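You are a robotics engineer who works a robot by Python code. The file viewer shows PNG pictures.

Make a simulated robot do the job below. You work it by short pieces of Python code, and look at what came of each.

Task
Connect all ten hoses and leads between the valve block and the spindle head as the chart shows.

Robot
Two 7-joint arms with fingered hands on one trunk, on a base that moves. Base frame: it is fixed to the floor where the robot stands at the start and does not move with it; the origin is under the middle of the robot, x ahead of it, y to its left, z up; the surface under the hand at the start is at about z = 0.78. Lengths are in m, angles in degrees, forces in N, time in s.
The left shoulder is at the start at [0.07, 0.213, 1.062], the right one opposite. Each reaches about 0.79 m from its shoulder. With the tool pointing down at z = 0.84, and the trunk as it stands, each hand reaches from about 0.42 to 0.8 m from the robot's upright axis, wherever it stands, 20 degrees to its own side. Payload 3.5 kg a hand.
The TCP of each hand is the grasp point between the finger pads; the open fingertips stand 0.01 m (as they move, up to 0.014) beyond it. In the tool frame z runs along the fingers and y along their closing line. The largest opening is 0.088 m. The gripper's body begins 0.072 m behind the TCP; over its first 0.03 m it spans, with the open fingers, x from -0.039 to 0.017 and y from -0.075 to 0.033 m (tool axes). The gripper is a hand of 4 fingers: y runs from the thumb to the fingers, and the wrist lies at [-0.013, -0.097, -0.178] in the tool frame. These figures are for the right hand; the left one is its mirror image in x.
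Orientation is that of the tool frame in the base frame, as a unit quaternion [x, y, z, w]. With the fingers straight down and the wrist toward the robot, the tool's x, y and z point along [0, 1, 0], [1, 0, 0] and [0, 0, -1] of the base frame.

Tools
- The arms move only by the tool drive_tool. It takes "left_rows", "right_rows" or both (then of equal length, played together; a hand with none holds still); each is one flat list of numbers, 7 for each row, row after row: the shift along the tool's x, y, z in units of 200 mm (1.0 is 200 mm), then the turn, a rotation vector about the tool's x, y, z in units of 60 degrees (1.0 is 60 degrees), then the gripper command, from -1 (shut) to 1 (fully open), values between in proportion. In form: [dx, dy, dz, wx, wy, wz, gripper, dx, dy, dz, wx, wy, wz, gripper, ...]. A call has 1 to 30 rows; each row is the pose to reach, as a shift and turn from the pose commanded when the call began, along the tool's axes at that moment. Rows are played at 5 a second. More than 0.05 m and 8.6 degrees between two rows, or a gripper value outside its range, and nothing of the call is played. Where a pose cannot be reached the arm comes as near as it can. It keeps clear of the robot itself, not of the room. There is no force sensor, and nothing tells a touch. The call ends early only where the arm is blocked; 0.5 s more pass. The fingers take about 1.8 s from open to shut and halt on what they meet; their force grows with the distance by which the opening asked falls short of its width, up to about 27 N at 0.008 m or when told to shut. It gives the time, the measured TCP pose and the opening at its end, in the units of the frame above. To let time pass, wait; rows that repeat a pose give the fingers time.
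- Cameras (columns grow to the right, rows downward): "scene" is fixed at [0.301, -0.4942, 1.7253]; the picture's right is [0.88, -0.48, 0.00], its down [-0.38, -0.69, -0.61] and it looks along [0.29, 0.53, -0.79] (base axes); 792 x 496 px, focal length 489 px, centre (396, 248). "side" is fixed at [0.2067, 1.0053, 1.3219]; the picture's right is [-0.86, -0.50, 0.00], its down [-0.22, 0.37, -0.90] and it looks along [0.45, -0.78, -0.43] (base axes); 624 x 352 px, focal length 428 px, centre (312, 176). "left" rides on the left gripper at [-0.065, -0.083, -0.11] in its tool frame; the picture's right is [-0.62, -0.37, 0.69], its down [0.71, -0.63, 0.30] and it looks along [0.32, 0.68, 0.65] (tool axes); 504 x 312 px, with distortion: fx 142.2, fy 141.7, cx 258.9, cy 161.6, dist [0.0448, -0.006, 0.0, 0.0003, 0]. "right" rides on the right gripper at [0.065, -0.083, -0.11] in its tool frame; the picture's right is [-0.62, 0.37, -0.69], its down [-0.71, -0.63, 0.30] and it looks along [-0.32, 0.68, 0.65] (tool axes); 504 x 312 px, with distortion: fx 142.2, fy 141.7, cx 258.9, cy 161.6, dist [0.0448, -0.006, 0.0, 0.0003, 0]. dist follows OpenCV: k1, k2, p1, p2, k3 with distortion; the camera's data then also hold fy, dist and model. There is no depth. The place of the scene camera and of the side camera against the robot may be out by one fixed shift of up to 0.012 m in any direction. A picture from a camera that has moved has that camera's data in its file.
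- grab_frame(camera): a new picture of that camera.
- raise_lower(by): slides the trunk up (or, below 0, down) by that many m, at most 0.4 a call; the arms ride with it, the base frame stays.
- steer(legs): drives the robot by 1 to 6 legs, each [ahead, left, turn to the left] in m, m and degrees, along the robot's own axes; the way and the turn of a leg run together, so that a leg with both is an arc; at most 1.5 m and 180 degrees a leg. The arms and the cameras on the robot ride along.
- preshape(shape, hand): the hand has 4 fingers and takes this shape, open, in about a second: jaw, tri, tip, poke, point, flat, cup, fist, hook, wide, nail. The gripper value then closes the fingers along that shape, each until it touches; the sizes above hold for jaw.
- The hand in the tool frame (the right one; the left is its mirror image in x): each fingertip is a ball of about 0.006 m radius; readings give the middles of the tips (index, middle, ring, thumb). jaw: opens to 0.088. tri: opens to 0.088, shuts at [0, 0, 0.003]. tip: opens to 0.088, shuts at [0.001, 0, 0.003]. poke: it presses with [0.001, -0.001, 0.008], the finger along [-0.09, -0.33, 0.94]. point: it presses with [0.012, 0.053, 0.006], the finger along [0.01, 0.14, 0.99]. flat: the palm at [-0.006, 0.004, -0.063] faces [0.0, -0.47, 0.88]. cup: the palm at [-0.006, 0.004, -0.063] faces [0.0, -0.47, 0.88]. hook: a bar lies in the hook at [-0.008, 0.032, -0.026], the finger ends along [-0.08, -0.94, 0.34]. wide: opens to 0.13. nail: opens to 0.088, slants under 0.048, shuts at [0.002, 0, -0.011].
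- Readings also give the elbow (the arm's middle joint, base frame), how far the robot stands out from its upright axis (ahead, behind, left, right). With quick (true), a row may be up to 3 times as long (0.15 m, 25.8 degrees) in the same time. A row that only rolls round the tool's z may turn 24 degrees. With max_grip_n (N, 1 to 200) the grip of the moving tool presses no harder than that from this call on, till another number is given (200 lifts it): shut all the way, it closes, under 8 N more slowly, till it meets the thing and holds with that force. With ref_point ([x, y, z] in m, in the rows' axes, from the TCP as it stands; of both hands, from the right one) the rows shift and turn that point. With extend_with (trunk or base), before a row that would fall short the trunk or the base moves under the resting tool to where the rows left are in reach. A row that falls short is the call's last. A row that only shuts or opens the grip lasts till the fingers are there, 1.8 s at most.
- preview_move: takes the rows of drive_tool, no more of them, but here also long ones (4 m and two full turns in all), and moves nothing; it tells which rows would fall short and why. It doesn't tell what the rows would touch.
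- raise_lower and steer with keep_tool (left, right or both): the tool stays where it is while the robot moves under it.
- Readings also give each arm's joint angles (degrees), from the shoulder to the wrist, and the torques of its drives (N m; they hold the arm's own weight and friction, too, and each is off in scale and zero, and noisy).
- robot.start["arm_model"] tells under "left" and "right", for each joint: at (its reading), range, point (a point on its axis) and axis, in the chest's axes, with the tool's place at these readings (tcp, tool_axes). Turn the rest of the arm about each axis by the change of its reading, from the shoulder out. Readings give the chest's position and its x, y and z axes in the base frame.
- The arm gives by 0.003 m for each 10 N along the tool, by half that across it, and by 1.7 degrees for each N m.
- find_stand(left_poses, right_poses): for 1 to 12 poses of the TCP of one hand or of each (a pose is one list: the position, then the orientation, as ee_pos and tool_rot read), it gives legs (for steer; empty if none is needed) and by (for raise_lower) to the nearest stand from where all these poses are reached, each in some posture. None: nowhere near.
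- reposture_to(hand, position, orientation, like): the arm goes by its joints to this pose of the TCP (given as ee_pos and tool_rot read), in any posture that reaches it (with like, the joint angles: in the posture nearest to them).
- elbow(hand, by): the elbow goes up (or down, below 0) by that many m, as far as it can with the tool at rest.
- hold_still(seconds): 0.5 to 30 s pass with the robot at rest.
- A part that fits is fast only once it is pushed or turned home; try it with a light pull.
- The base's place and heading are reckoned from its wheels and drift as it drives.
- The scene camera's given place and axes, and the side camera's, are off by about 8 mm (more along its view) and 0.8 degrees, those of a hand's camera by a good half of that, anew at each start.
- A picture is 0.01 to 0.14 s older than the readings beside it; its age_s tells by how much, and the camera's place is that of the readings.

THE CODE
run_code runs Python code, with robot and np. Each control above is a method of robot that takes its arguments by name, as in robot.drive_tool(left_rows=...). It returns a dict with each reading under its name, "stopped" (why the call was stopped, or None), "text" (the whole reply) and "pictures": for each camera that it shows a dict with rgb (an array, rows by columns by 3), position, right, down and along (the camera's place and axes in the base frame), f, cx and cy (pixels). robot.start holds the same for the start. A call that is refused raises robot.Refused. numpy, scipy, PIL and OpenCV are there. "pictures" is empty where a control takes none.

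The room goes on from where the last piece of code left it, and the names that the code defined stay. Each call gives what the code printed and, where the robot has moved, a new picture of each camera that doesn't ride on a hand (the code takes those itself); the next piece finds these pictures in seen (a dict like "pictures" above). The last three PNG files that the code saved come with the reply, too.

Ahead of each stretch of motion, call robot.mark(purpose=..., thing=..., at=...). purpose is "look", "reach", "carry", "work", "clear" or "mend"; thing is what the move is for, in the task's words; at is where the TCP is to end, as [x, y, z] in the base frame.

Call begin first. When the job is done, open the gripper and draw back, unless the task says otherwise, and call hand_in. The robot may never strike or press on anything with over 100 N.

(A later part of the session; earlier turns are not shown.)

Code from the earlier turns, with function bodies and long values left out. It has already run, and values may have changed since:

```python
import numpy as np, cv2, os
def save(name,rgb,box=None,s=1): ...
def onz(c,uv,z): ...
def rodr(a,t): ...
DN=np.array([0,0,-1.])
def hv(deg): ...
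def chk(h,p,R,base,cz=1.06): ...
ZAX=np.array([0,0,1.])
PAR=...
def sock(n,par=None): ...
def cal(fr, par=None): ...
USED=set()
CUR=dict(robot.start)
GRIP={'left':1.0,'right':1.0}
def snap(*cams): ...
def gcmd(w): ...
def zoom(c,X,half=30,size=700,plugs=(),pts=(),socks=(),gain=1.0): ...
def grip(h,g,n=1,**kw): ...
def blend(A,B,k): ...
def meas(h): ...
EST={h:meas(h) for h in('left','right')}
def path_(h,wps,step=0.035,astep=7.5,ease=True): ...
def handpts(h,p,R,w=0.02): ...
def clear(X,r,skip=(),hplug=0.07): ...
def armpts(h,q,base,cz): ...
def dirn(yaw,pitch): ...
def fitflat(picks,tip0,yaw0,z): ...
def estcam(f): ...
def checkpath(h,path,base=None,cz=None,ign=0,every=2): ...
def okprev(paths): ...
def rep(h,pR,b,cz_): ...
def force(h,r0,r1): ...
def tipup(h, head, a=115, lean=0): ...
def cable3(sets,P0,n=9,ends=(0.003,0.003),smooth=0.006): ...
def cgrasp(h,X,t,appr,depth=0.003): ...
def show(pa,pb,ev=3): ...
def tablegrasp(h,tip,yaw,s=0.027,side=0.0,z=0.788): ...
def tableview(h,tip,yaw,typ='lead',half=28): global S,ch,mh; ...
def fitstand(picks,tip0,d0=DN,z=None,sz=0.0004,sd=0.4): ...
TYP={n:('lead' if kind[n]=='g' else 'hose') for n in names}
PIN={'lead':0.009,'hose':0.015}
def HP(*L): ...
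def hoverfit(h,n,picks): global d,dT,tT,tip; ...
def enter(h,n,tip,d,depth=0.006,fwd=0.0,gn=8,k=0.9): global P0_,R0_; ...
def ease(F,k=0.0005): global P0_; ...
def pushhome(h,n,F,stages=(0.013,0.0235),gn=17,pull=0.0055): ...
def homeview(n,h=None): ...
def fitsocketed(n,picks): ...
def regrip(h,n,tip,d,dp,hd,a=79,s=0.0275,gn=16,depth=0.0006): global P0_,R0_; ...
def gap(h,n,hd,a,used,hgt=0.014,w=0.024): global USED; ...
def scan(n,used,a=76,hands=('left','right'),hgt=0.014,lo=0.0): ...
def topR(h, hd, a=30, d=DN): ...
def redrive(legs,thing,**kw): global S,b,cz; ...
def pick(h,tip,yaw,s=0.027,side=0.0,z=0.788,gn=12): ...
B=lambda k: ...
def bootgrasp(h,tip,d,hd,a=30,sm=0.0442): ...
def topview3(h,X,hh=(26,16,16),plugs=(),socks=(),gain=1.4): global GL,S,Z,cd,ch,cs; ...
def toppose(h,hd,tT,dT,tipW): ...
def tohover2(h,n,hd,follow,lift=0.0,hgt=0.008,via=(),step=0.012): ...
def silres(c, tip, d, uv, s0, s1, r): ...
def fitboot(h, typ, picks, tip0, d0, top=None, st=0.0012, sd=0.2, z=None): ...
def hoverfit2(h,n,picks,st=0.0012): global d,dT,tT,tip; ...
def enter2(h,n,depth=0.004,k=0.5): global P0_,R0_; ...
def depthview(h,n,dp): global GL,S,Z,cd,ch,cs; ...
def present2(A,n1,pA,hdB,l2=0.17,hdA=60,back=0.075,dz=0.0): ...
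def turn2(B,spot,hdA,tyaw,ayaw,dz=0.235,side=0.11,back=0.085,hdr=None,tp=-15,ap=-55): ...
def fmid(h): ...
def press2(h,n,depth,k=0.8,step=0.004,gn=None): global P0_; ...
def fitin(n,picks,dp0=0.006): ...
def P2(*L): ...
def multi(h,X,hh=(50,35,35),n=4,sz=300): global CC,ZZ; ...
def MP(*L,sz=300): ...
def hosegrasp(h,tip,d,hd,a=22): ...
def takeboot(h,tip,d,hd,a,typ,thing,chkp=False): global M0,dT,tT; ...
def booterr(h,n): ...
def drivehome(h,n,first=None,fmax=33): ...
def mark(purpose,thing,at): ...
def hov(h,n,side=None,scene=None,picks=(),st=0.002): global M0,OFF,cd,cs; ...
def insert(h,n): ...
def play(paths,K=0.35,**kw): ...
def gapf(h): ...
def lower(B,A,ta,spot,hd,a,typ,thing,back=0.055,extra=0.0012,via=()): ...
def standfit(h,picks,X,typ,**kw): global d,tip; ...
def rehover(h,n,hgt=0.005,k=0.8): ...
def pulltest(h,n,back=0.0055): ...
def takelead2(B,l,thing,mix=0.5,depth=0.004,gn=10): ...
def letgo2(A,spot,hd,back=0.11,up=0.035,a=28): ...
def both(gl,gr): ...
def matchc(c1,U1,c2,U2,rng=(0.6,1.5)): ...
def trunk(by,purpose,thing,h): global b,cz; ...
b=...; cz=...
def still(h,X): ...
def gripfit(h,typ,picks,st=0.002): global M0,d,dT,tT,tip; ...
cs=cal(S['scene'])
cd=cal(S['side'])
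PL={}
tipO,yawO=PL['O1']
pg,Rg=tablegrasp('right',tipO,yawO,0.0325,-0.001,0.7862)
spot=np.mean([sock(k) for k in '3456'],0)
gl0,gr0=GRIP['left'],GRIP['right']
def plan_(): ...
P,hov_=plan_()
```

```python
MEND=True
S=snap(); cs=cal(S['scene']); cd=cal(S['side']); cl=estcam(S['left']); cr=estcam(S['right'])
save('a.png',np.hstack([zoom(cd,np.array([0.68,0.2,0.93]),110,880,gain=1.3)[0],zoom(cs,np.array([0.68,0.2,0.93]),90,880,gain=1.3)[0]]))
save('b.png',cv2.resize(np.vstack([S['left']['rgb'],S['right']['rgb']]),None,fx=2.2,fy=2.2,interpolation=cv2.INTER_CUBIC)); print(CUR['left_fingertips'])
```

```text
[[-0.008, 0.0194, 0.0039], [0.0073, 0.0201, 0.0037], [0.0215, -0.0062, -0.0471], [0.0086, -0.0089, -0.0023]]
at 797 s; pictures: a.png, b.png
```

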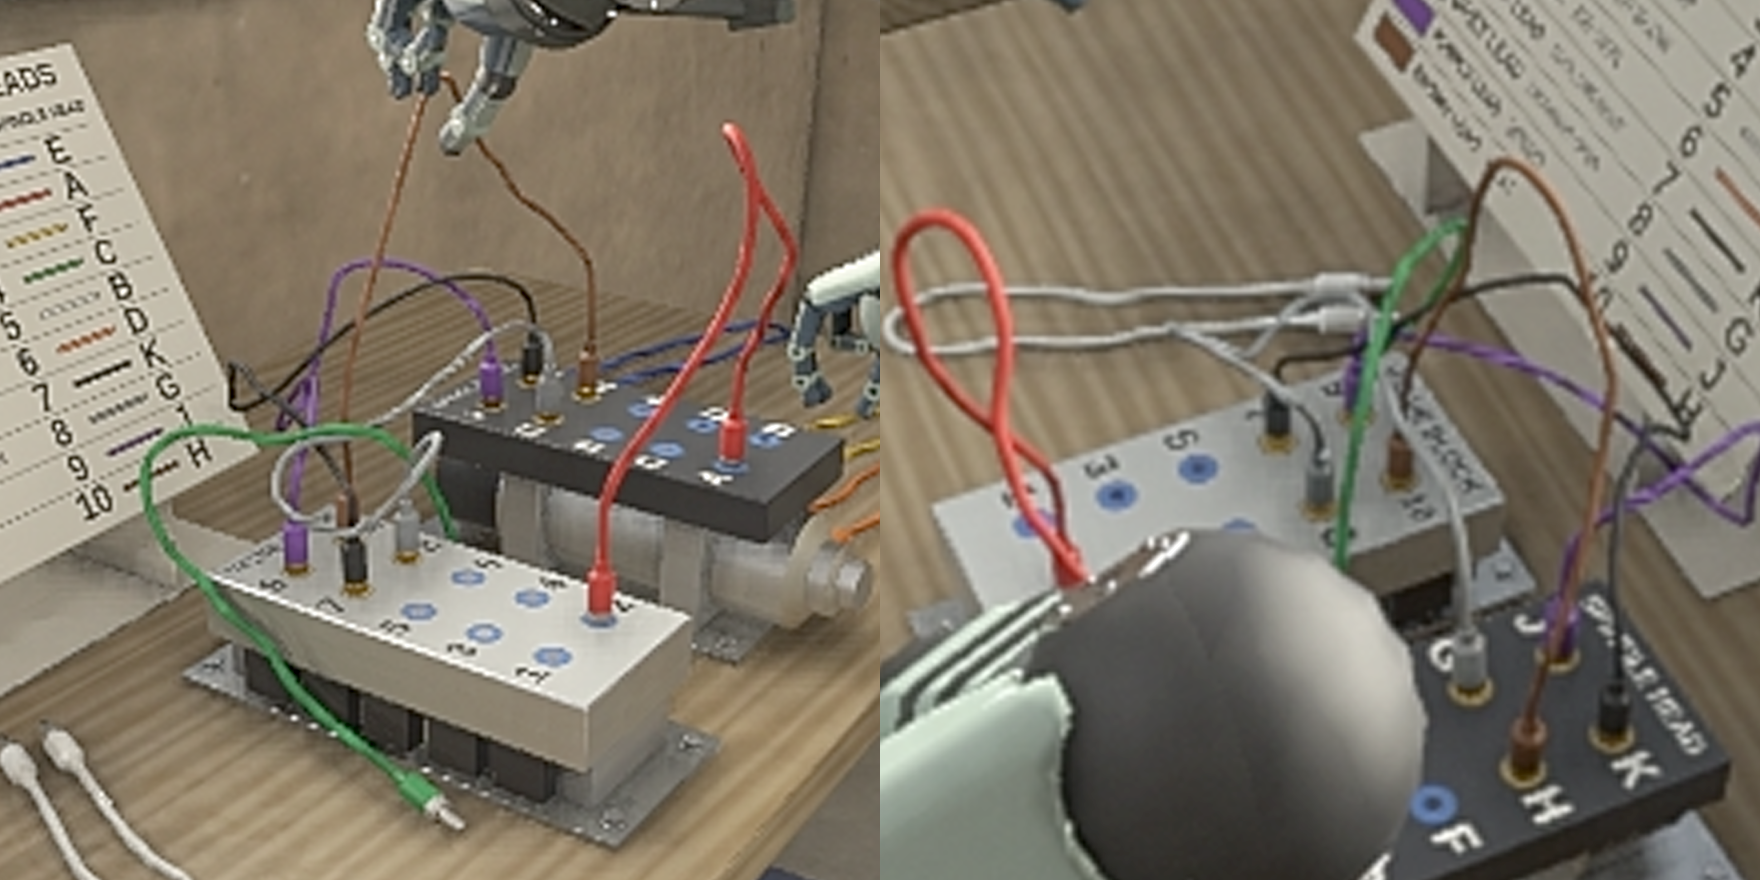

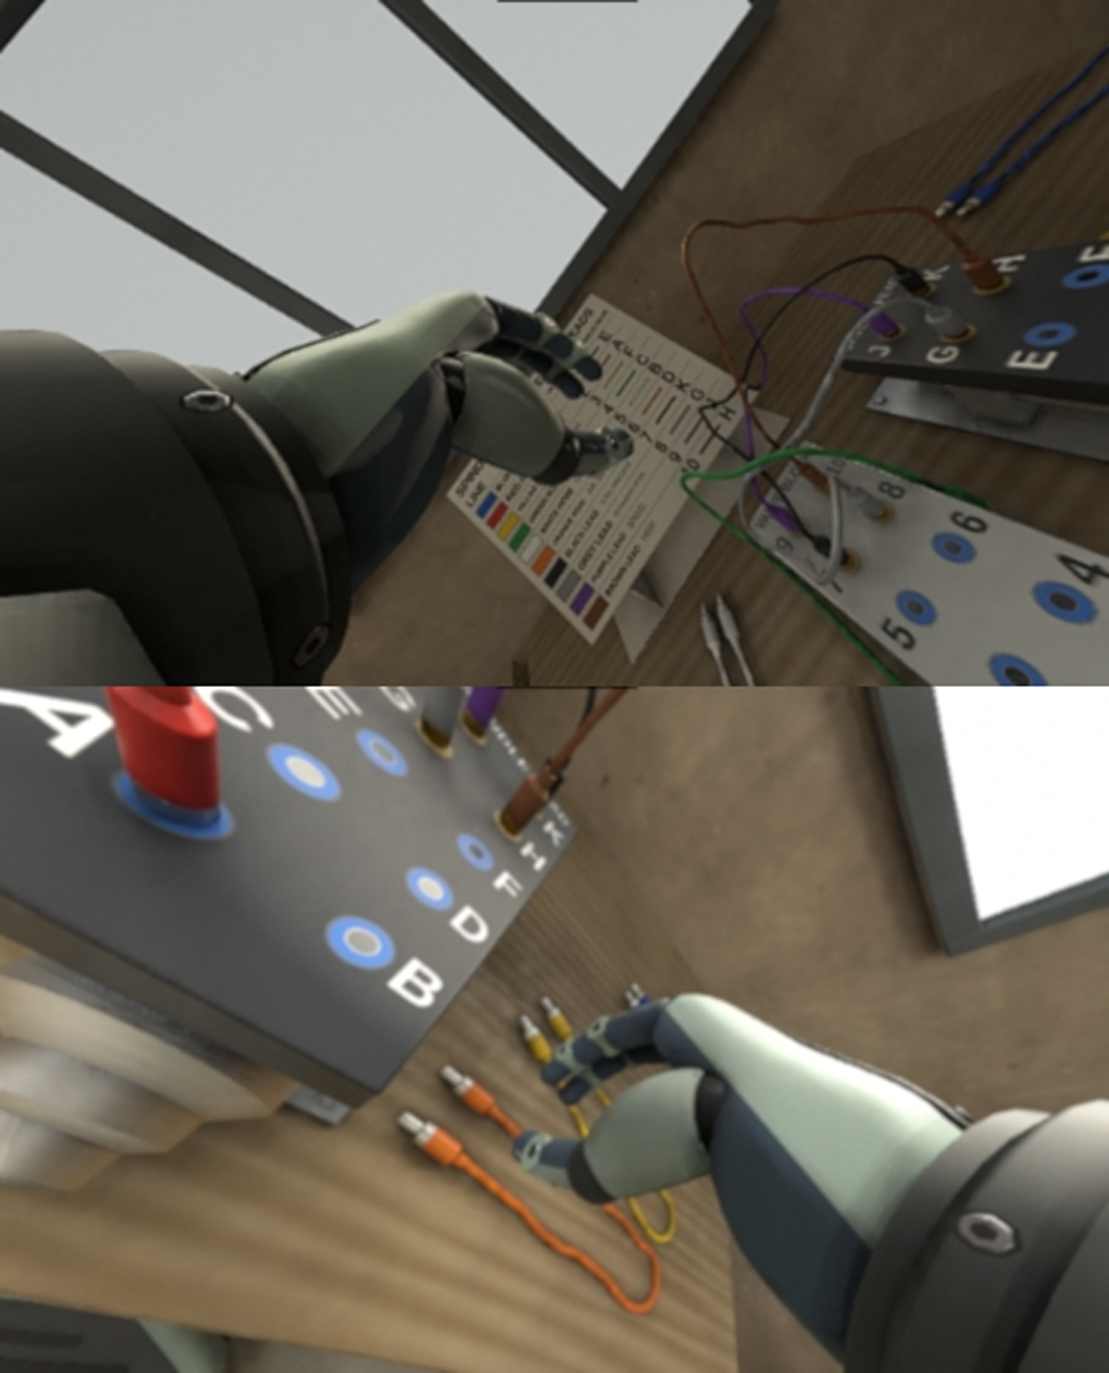

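```python
USED-= {'4','C'}
Zs=[zoom(cd,sock(n)+[0,0,0.014],13,220,gain=1.4,plugs=[(sock(n)-[0,0,PIN[TYP[n]]],DN,TYP[n])])[0] for n in ['2','7','8','9','10','A','G','H']]
Zt=[zoom(cs,sock(n)+[0,0,0.014],13,220,gain=1.4,plugs=[(sock(n)-[0,0,PIN[TYP[n]]],DN,TYP[n])])[0] for n in ['J','K','7','8','9','10','G','H']]
Zu=[zoom(cs,sock(n)+[0,0,0.014],13,220,gain=1.4)[0] for n in ['J','K','7','8','9','10','G','H']]
save('b.png',np.vstack([np.hstack(Zs),np.hstack(Zt),np.hstack(Zu)]))
g=onz(cd,np.array([[318,254.],[303,243.]]),0.7885); print(g)
z1=zoom(cd,g.mean(0),22,700,gain=1.3); z2=zoom(cl,g.mean(0),50,700,gain=1.3); save('a.png',np.hstack([z1[0],z2[0]]))
```

```text
[[0.5753 0.3523 0.7885]
 [0.6237 0.3339 0.7885]]
at 797 s; pictures: b.png, a.png
```

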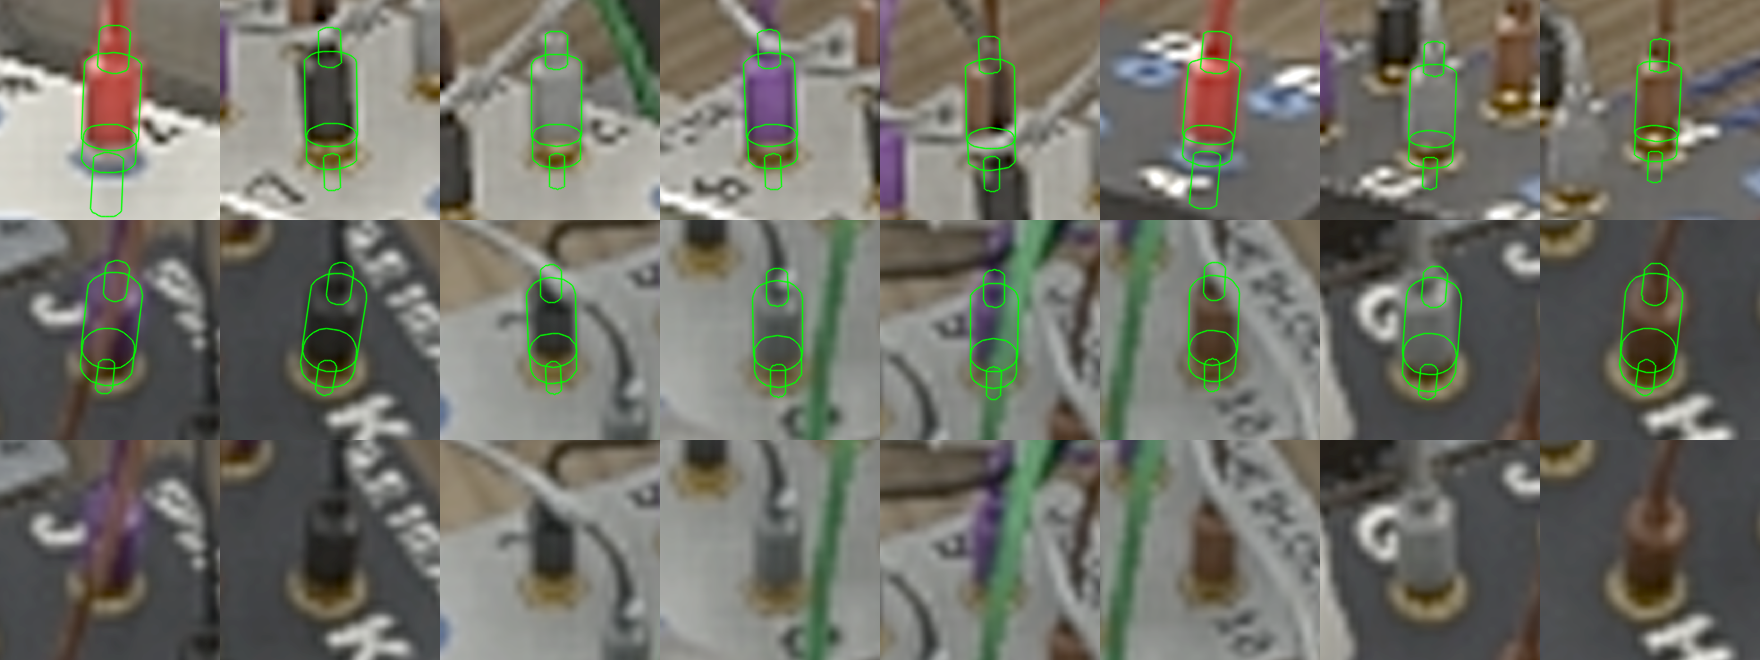

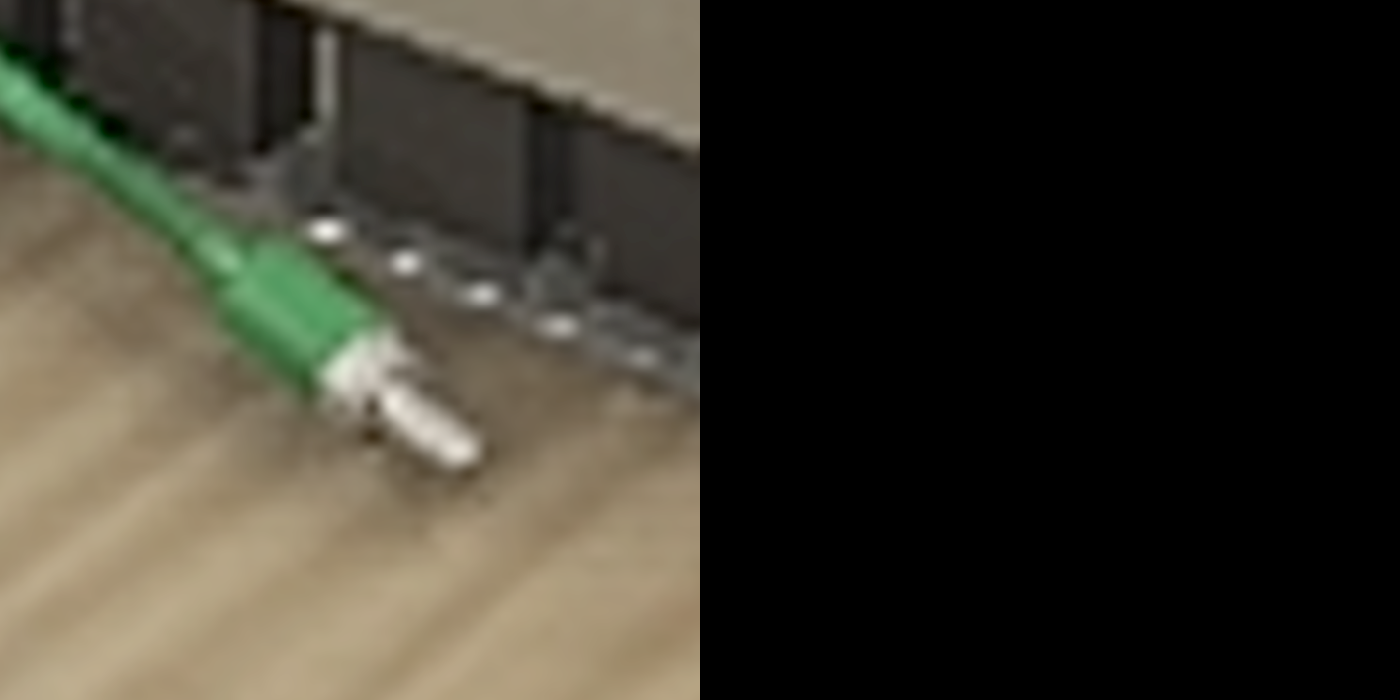

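```python
V=PAR['V']; Rv=rodr(ZAX,V[3]); cor=[np.r_[V[:2],0]+Rv@[sx*0.13,sy*0.06,0]+[0,0,z] for sx in(-1,1) for sy in (-1,1) for z in (0.82,V[2])]
X0=np.array([0.68,0.32,0.86]); ch,co=cl,cr
Z=[zoom(cl,X0,110,900,gain=1.5,pts=cor),None,None,zoom(cd,X0,75,900,gain=1.3,pts=cor)]; save('a.png',np.hstack([Z[0][0],Z[3][0]]))
```

```text
at 797 s; pictures: a.png
```

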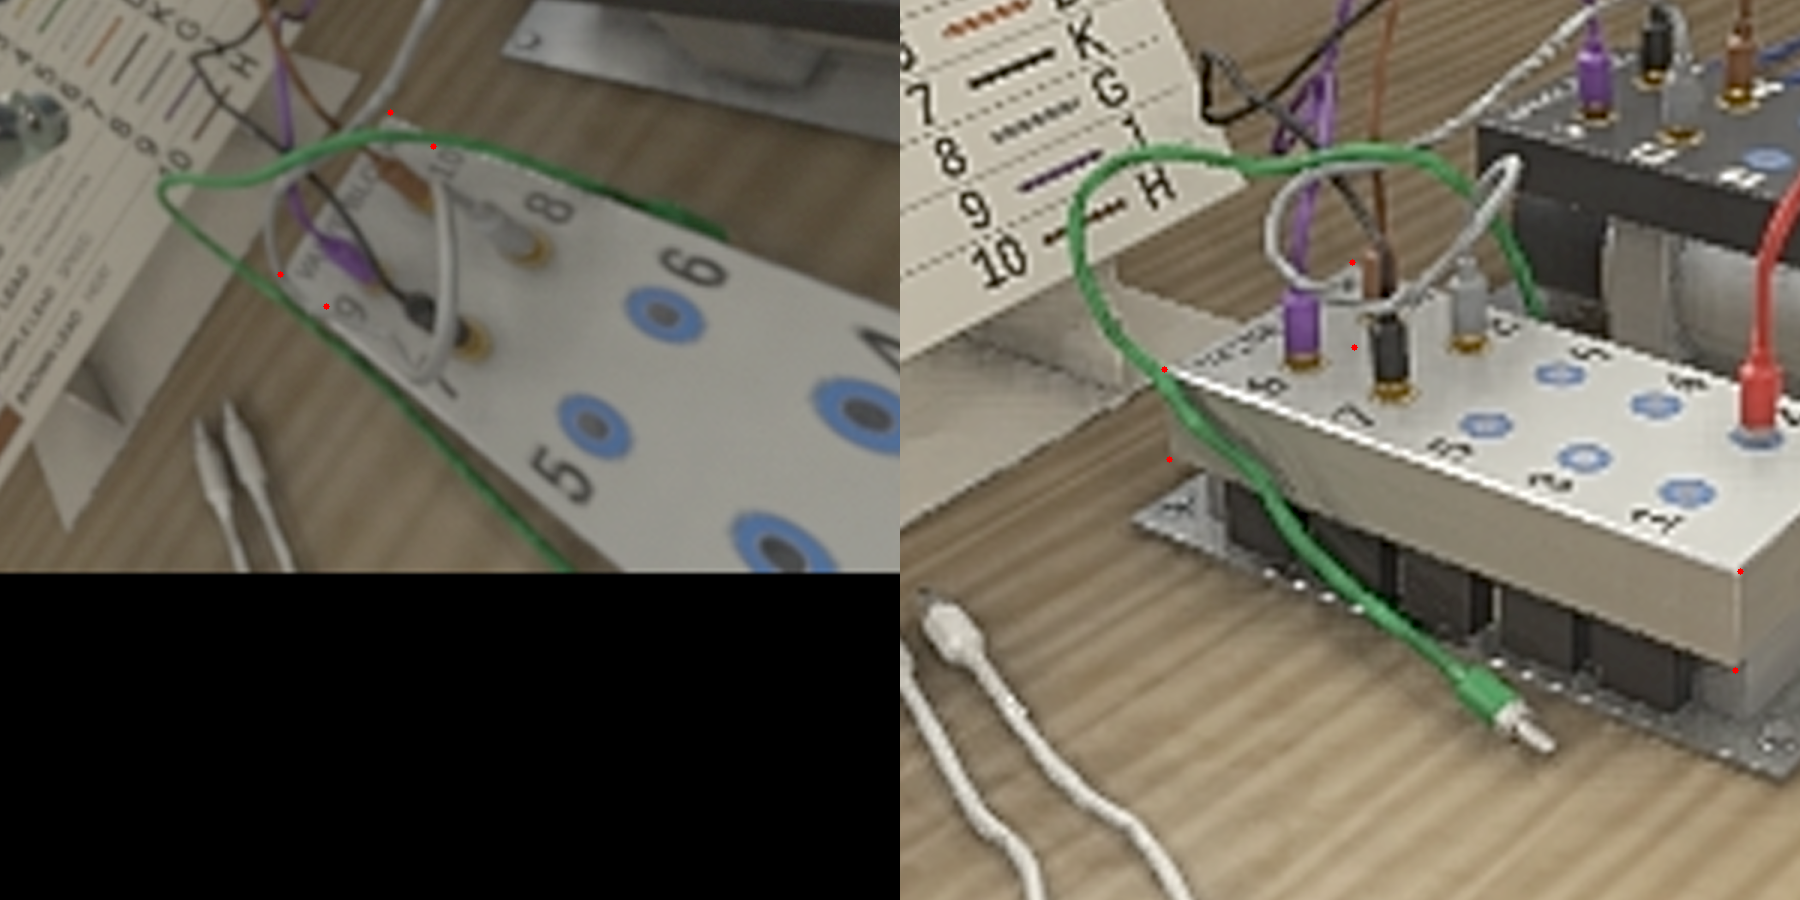

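```python
Ul=[Z[0][1](p) for p in [(560,562),(500,505),(440,440),(385,385),(330,338),(260,283),(200,237),(168,200),(200,183),(260,176),(320,150),(390,134),(460,146),(530,167),(600,190),(660,207)]]
Ud=[Z[3][1]((x-900,y)) for x,y in [(1455,670),(1410,638),(1360,598),(1305,548),(1265,485),(1210,437),(1165,385),(1105,320),(1078,245),(1095,178),(1160,152),(1250,167),(1350,154),(1430,161),(1480,200),(1515,255),(1532,295)]]
C,sl,at=cable3([(cl,Ul,0.6),(cd,Ud,0.5)],[(0.622,0.342,0.798),(0.70,0.32,0.83),(0.76,0.33,0.88),(0.77,0.33,0.94),(0.73,0.25,0.95),(0.70,0.2,0.92),(0.69,0.17,0.82)],n=17,ends=(0.008,0.03),smooth=0.009)
print(sl[-1])
for l in (0.001,0.02,0.04,0.06,0.08,0.1,0.13,0.16,0.19,0.22,0.25,0.3,0.35,0.4):
    X_,t_,e_=at(l); print(l,X_.round(3),t_.round(2),(e_*1000).round(1),'from block side',round(((X_-np.r_[V[:2],0])@Rv)[1]-0.06,3))
save('a.png',np.hstack([zoom(cl,X0,110,600,gain=1.5,pts=C[::8])[0],zoom(cd,X0,75,600,gain=1.3,pts=C[::8])[0],zoom(cs,X0,70,600,gain=1.3,pts=C[::8])[0]]))
```

```text
cable res [-0.2  0.1 -0.2  0.2 -0.1  0.1 -0.3 -0.7  0.3  0.1 -0.1  0.2 -0.3  0.3 -0.4  0.2 -0.1  0.5 -0.5  0.8 -0.6  0.3 -0.2  0.2 -0.   0.4  0.4 -0.5  0.1  0.2 -0.1  0.2 -0.1]
0.45438867408777195
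0.001 [0.635 0.337 0.798] [ 0.96 -0.24  0.16] [0.2 3.3 3.6] from block side 0.025
0.02 [0.65  0.334 0.8  ] [ 0.97 -0.17  0.19] [ 0.1 -1.7 -2.1] from block side 0.023
0.04 [0.669 0.331 0.805] [ 0.95 -0.14  0.26] [ 0.3 -0.5 -1.3] from block side 0.021
0.06 [0.688 0.328 0.811] [ 0.9  -0.2   0.38] [ 0.5 -0.4 -1.5] from block side 0.019
0.08 [0.705 0.323 0.82 ] [ 0.82 -0.29  0.5 ] [ 0.7 -0.4 -1.4] from block side 0.016
0.1 [0.722 0.317 0.831] [ 0.86 -0.19  0.48] [ 0.7 -0.6 -1.5] from block side 0.011
0.13 [0.748 0.315 0.844] [ 0.88 -0.06  0.47] [ 0.8 -0.8 -1.5] from block side 0.01
0.16 [0.773 0.313 0.86 ] [ 0.81 -0.04  0.58] [-1.1  1.3  1.6] from block side 0.01
0.19 [0.796 0.313 0.878] [0.71 0.   0.71] [-1.6  1.7  1.6] from block side 0.012
0.22 [0.811 0.312 0.905] [ 0.24 -0.    0.97] [-2.6  1.8  0.7] from block side 0.012
0.25 [0.809 0.312 0.934] [-0.58 -0.1   0.81] [-1.2  5.3 -0.2] from block side 0.012
0.3 [0.773 0.287 0.949] [-0.69 -0.68 -0.23] [-2.   1.2  2.4] from block side -0.016
0.35 [0.738 0.252 0.941] [-0.66 -0.75  0.06] [-2.   1.9  2.2] from block side -0.052
0.4 [0.707 0.216 0.932] [-0.6  -0.58 -0.55] [-1.7  0.8  1. ] from block side -0.091
at 797 s; pictures: a.png
```

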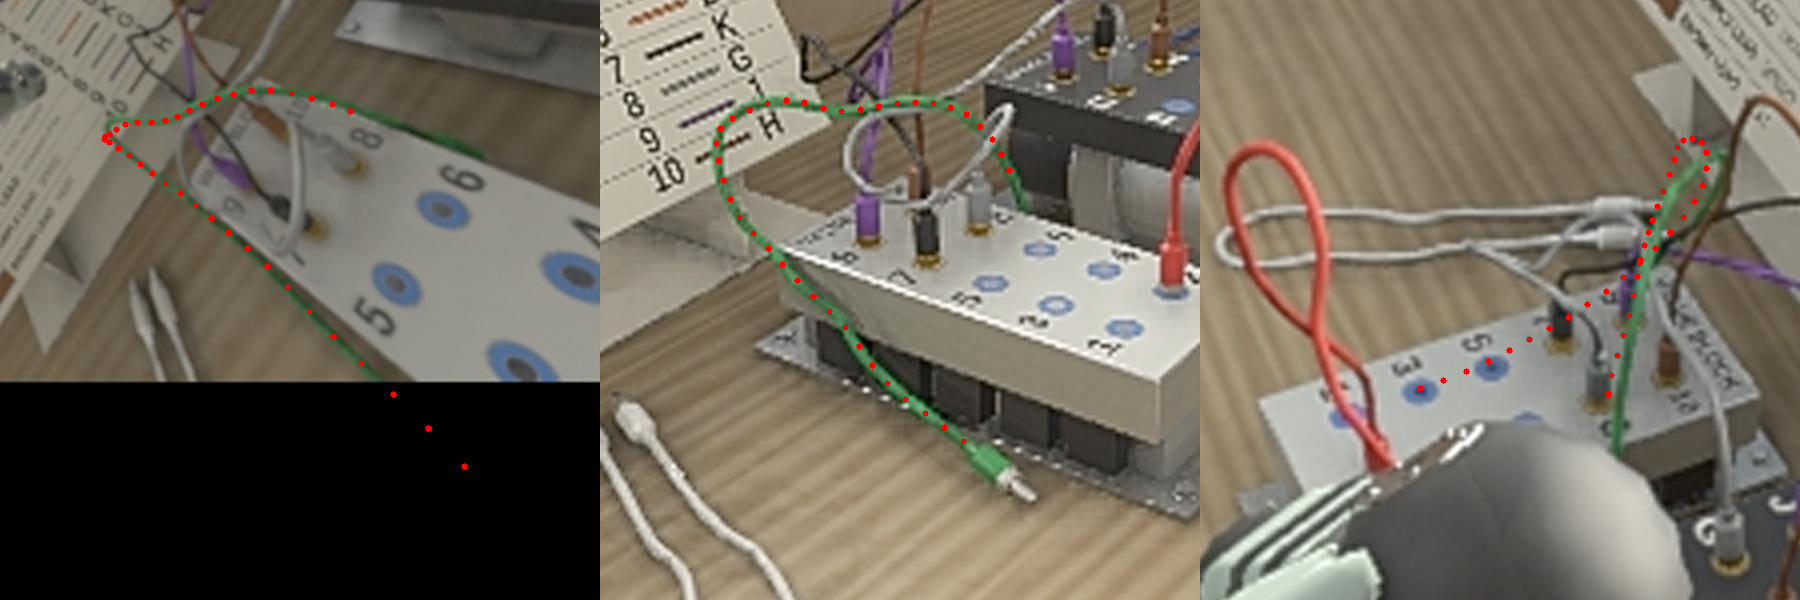

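```python
print([j['range'] for j in robot.start['arm_model']['left']['joints']] if 'joints' in robot.start['arm_model']['left'] else robot.start['arm_model']['left'].keys())
Xb=np.array([0.629,0.339,0.796])
for ty in (165,180,195):
  for roll in (25,35,45):
    t=dirn(ty,-5); ap=dirn(ty+90,-(90-roll)); pg,Rg=cgrasp('left',Xb,t,ap,0.003); pg=pg-0.001*Rg[:,1]
    q,e,m=chk('left',pg,Rg,b,cz); X_,r_=handpts('left',pg,Rg,0.015); X2,r2=armpts('left',q,b,cz)
    cc=clear(np.vstack([X_,X2]),np.r_[r_,r2]); print(ty,roll,'m%d e%.3f'%(m,e),np.degrees(q).round(),[('%.3f'%c[0],)+c[1:] for c in cc[:5]])
```

```text
dict_keys(['at', 'range', 'point', 'axis', 'slides', 'tcp', 'tool_axes'])
165 25 m18 e0.000 [  69.   30.   57.   20.   -6.  -95. -130.] [('-0.001', 'idx1', 'valve'), ('-0.001', 'th', 'table'), ('0.001', 'idx2', 'valve'), ('0.005', 'ringA', 'valve'), ('0.005', 'th1', 'table')]
165 35 m2 e0.021 [  62.   24.   67.    5.    0. -109. -136.] [('-0.003', 'th', 'table'), ('-0.000', 'th1', 'table'), ('0.003', 'idx1', 'valve'), ('0.006', 'mid', 'valve'), ('0.008', 'idx2', 'valve')]
165 45 m0 e0.042 [  59.   25.   75.    5.    0. -114. -135.] [('-0.005', 'th1', 'table'), ('-0.004', 'th', 'table'), ('0.003', 'th2', 'table'), ('0.006', 'cam', 'table'), ('0.007', 'mid', 'valve')]
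180 25 m43 e0.000 [  73.   43.   49.   45.  -32.  -71. -104.] [('-0.005', 'idx1', 'valve'), ('-0.003', 'idx2', 'valve'), ('-0.001', 'th', 'table'), ('0.005', 'th1', 'table'), ('0.006', 'idx', 'valve')]
180 35 m28 e0.000 [  61.   39.   72.   31.  -19.  -87. -115.] [('-0.003', 'th', 'table'), ('-0.000', 'th1', 'table'), ('-0.000', 'idx1', 'valve'), ('0.004', 'idx2', 'valve'), ('0.007', 'idx', 'valve')]
180 45 m18 e0.012 [  57.   36.   83.   24.   -0.  -96. -132.] [('-0.005', 'th1', 'table'), ('-0.004', 'th', 'table'), ('0.003', 'th2', 'table'), ('0.005', 'idx1', 'valve'), ('0.006', 'cam', 'table')]
195 25 m50 e0.000 [  82.   50.   38.   64.  -34.  -48. -101.] [('-0.006', 'idx1', 'valve'), ('-0.006', 'idx2', 'valve'), ('-0.001', 'th', 'table'), ('0.005', 'idx', 'valve'), ('0.005', 'th1', 'table')]
195 35 m42 e0.000 [ 65.  49.  58.  51. -42. -60. -96.] [('-0.003', 'th', 'table'), ('-0.002', 'idx1', 'valve'), ('-0.000', 'th1', 'table'), ('0.001', 'idx2', 'valve'), ('0.005', 'idx', 'valve')]
195 45 m35 e0.000 [  49.   44.   86.   38.  -36.  -77. -100.] [('-0.005', 'th1', 'table'), ('-0.004', 'th', 'table'), ('0.002', 'idx1', 'valve'), ('0.003', 'th2', 'table'), ('0.006', 'cam', 'table')]
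at 797 s; pictures: none, as the robot has not moved
```

```python
tG=dirn(178,-5); apG=dirn(268,-57); pg,Rg=cgrasp('left',Xb,tG,apG,0.003); pre=pg-0.06*Rg[:,2]
p,R=EST['left']
pa=path_('left',[(np.array([0.63,0.375,1.0]),blend((p,R),(p,Rg),0.65)[1],None),(pre,Rg,gcmd(0.02))],step=0.03,astep=7.5)
w=checkpath('left',pa,ign=0); print(pre)
if w>0.005 and okprev({'left':pa}):
    mark('reach','green hose plug on the bench',pre); play({'left':pa})
    S=snap(); ch=estcam(S['left']); cd=cal(S['side']); X0=np.array([0.615,0.343,0.793])
    Z=[zoom(ch,X0,55,900,gain=1.5),None,None,zoom(cd,X0,30,900,gain=1.3)]; save('a.png',np.hstack([Z[0][0],Z[3][0]]))
```

```text
left rows 13 min margin 22 ikerr 0.000 closest 0.032 ('idx1', 'valve', 12)
[0.6258 0.3719 0.8461]
left at [0.6292 0.3694 0.844 ] err mm [ 3.5 -2.5 -2.1] deg [ 0.3  0.4 -0.3] open 0.0199 q [  71   46   65   38  -22  -88 -109] t 800.3
at 800 s; pictures: scene, side, a.png
```

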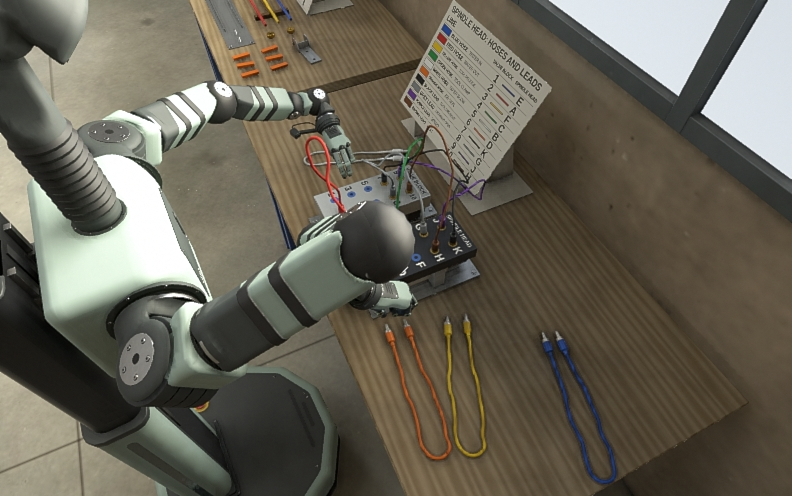

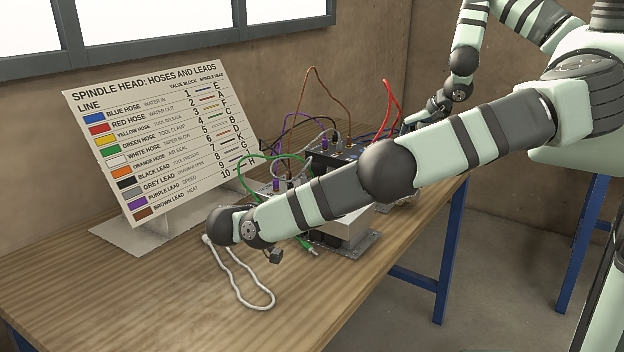

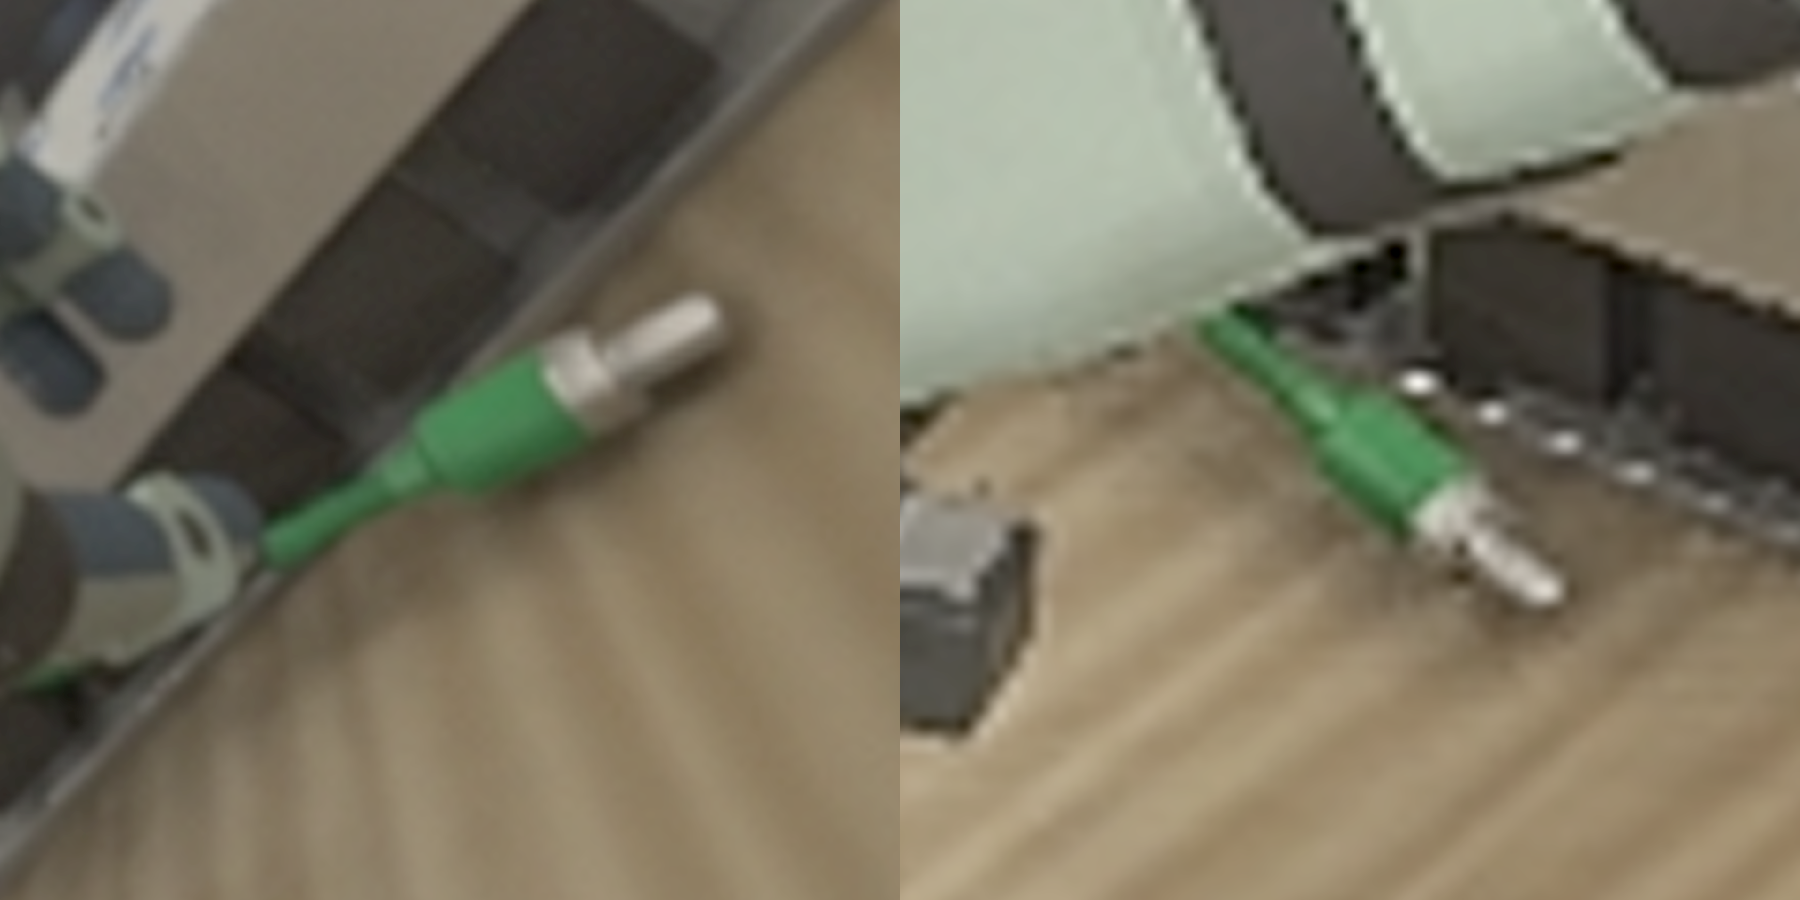

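```python
print(EST['left'][0],meas('left')[0])
E0=EST['left']; EST['left']=blend(E0,meas('left'),0.8); ch=estcam(S['left']); EST['left']=E0
pk=[(ch,s,Z[0][1]((x,y)),sg) for s,x,y,sg in [(0,712,308,0.7),(0.022,562,388,0.6),(0.043,440,452,0.6),(0.053,385,483,0.8)]]+[(cd,s,Z[3][1]((x-900,y)),sg) for s,x,y,sg in [(0,1550,593,0.7),(0.022,1440,505,0.6),(0.043,1345,427,0.6)]]
tip,d=fitstand(pk,np.array([0.576,0.353,0.785]),dirn(163,-10),z=0.785,sz=0.001)
print(np.degrees(np.arctan2(d[1],d[0])),np.degrees(np.arcsin(d[2])))
for s in (0.0325,0.05,0.06): X_=tip-s*d; print(s,X_.round(4),round(((X_-np.r_[V[:2],0])@Rv)[1]-0.06,4))
save('a.png',np.hstack([zoom(ch,X0,55,600,gain=1.5,plugs=[(tip,d,'hose')],pts=cor)[0],zoom(cd,X0,30,600,gain=1.3,plugs=[(tip,d,'hose')])[0]]))
```

```text
[0.627  0.371  0.8453] [0.6292 0.3694 0.844 ]
res [ 0.5 -0.6  0.2 -0.4 -0.1 -0.7  0.2 -0.3 -0.2  0.4  1.3  0.8  1.5  0.3  1. ] sd mm [0.6 1.5 0.9] deg [1.2 2.6] tip [0.577  0.3527 0.7855] d [-0.949  0.255 -0.187] lean 79
164.9300624316073 -10.79855152958078
0.0325 [0.6079 0.3444 0.7916] 0.0301
0.05 [0.6245 0.3399 0.7949] 0.0269
0.06 [0.6339 0.3374 0.7968] 0.025
at 800 s; pictures: a.png
```

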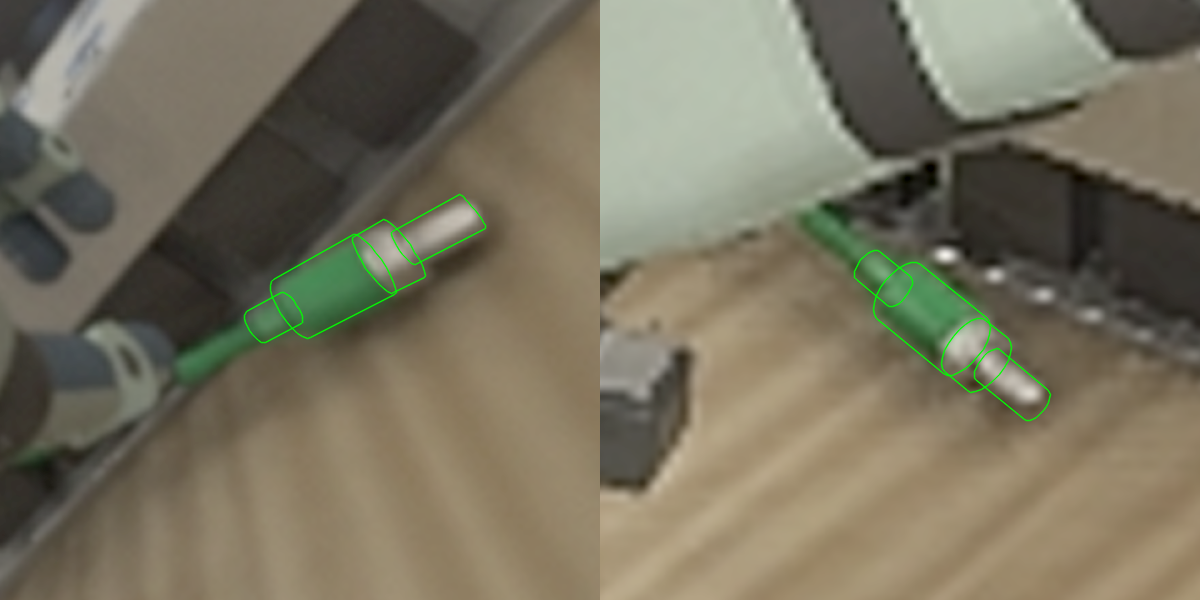

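```python
EST['left']=blend(EST['left'],meas('left'),0.6)
Xb=tip-0.058*d; tG=dirn(174,-6); apG=dirn(264,-58); pg,Rg=cgrasp('left',Xb,tG,apG,0.003); pg=pg-0.0008*Rg[:,1]
X_,r_=handpts('left',pg,Rg,0.015); print([('%.3f'%c[0],)+c[1:] for c in clear(X_,r_)[:6]])
pa=path_('left',[(pg-0.02*Rg[:,2],Rg,gcmd(0.016)),(pg,Rg,gcmd(0.015))],step=0.012)
if okprev({'left':pa}):
    r0=dict(CUR); mark('reach','green hose plug on the bench',pg); play({'left':pa},K=0); print(force('left',r0,CUR)[0],CUR['left_fingertips'])
    S=snap('left'); ch=estcam(S['left']); save('a.png',zoom(ch,Xb,50,800,gain=1.5,pts=[Xb])[0])
```

```text
[('-0.002', 'th', 'table'), ('-0.001', 'idx1', 'valve'), ('0.002', 'th1', 'table'), ('0.003', 'idx2', 'valve'), ('0.006', 'mid', 'valve'), ('0.006', 'idx', 'valve')]
left at [0.6331 0.3386 0.7974] err mm [1.  0.1 1.4] deg [-0.   0.1 -0. ] open 0.0154 q [  63   34   69   22  -17  -94 -118] t 802.0
[-0.7 -1.  -2.3] [[-0.008, 0.0148, 0.0026], [0.0068, 0.0139, 0.003], [0.0215, -0.0062, -0.0471], [-0.0004, -0.0133, 0.0015]]
at 802 s; pictures: scene, side, a.png
```

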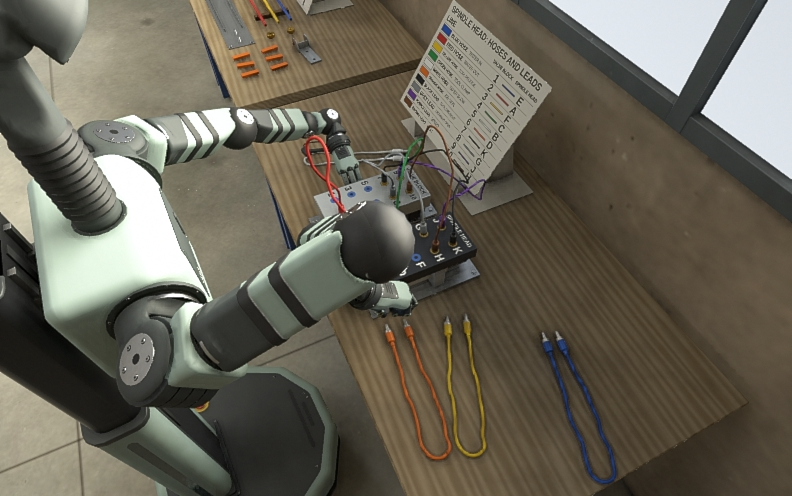

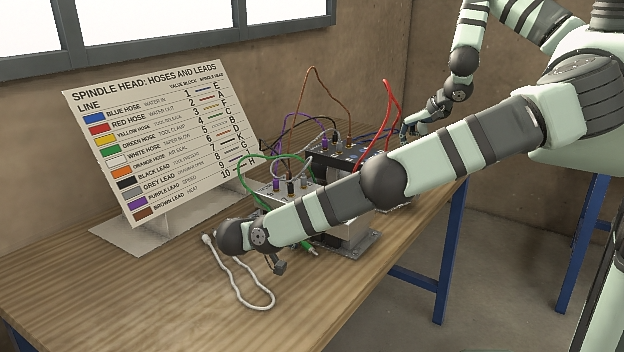

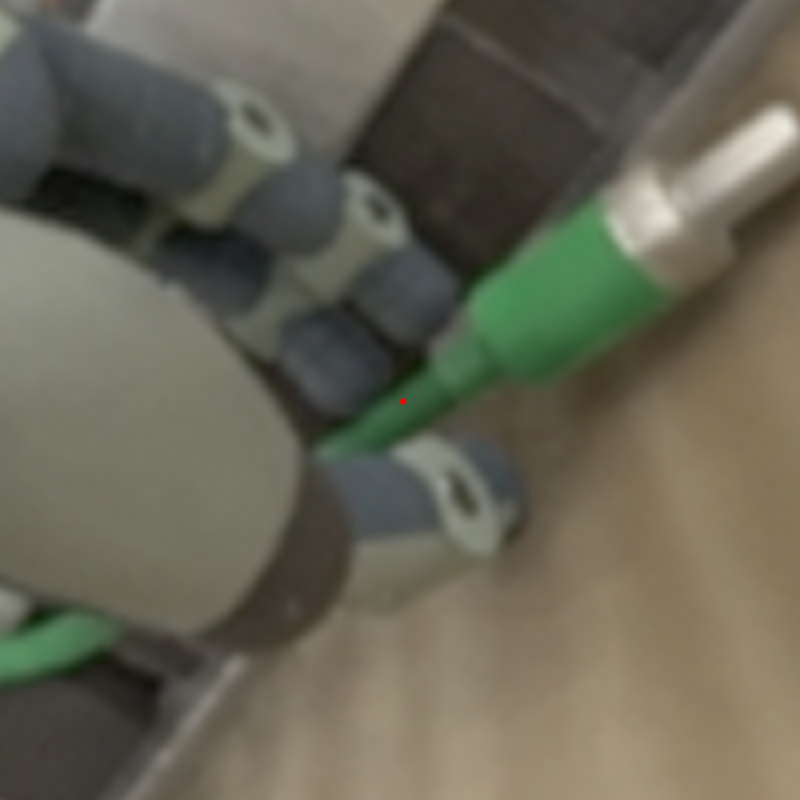

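```python
grip('left',-1,n=1,max_grip_n=10); print(gapf('left'),CUR['left_fingertips'])
p,R=EST['left']; RU=tipup('left',-45,92)
pa=path_('left',[(p-0.035*R[:,2],R,None),(np.array([0.655,0.375,0.92]),blend((p,R),(p,RU),0.15)[1],None),(np.array([0.68,0.35,1.08]),blend((p,R),(p,RU),0.6)[1],None),(np.array([0.665,0.26,1.22]),RU,None),(np.array([0.645,0.18,1.30]),None,None)],step=0.025,astep=7)
w=checkpath('left',pa); print(okprev({'left':pa}))
S=snap('left'); ch=estcam(S['left']); save('a.png',zoom(ch,Xb,50,600,gain=1.5,pts=[Xb])[0])
```

```text
left open 0.0 tips [[-0.0087, 0.0066, 0.004], [-0.0011, -0.0105, 0.0046]] t 803.1
16.4 [[-0.0087, 0.0066, 0.004], [0.0073, 0.0051, 0.0048], [0.0215, -0.0062, -0.0471], [-0.0011, -0.0105, 0.0046]]
left rows 28 min margin 13 ikerr 0.000 closest 0.007 ('idx1', 'valve', 0)
True
at 804 s; pictures: scene, side, a.png
```

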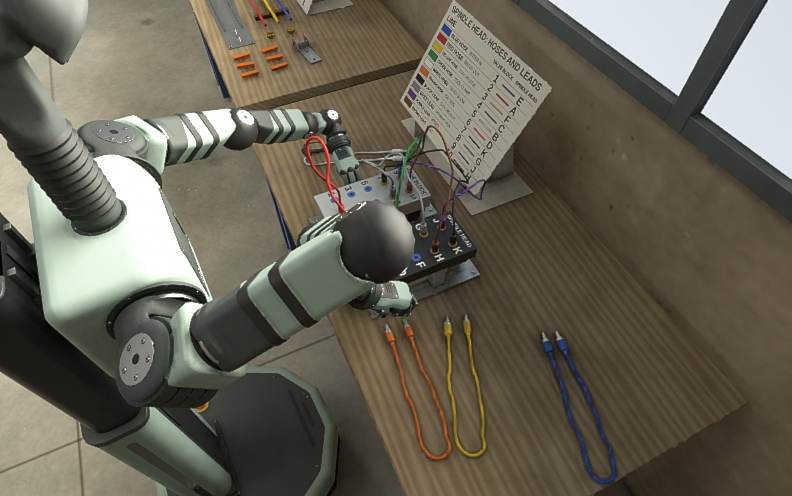

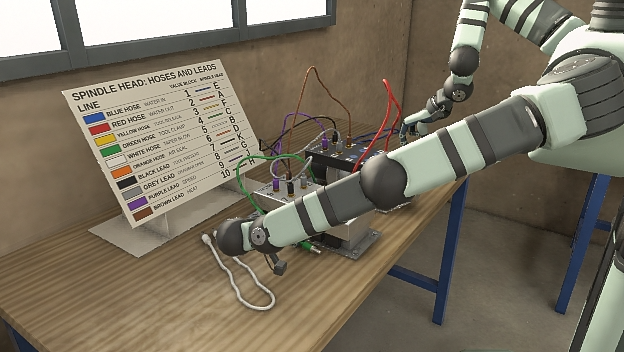

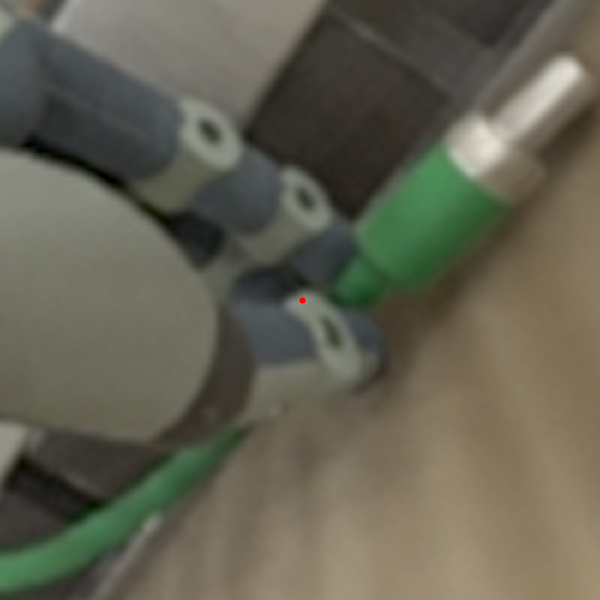

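```python
pa=path_('left',[(p-0.035*R[:,2],R,None),(np.array([0.655,0.375,0.92]),blend((p,R),(p,RU),0.15)[1],None),(np.array([0.68,0.35,1.08]),blend((p,R),(p,RU),0.6)[1],None),(np.array([0.66,0.24,1.24]),RU,None)],step=0.025,astep=7)
mark('carry','green hose',pa[-1][0]); play({'left':pa}); print(gapf('left'),CUR['left_fingertips'])
S=snap(); cs=cal(S['scene']); cd=cal(S['side']); cl=estcam(S['left'])
save('a.png',np.hstack([zoom(cd,np.array([0.68,0.2,0.98]),110,800,gain=1.3)[0],zoom(cs,np.array([0.68,0.2,0.98]),90,800,gain=1.3)[0]])); save('b.png',cv2.resize(S['left']['rgb'],None,fx=2,fy=2))
```

```text
left at [0.6593 0.239  1.2422] err mm [-0.7 -1.   2.2] deg [ 0.1 -0.2 -0.4] open 0.0 q [ 86  62 124 131  52  52  31] t 809.1
14.7 [[-0.0078, 0.0056, 0.0044], [0.0071, 0.005, 0.0042], [0.0211, -0.0037, -0.0541], [-0.0004, -0.0094, 0.0042]]
at 810 s; pictures: scene, side, a.png, b.png
```

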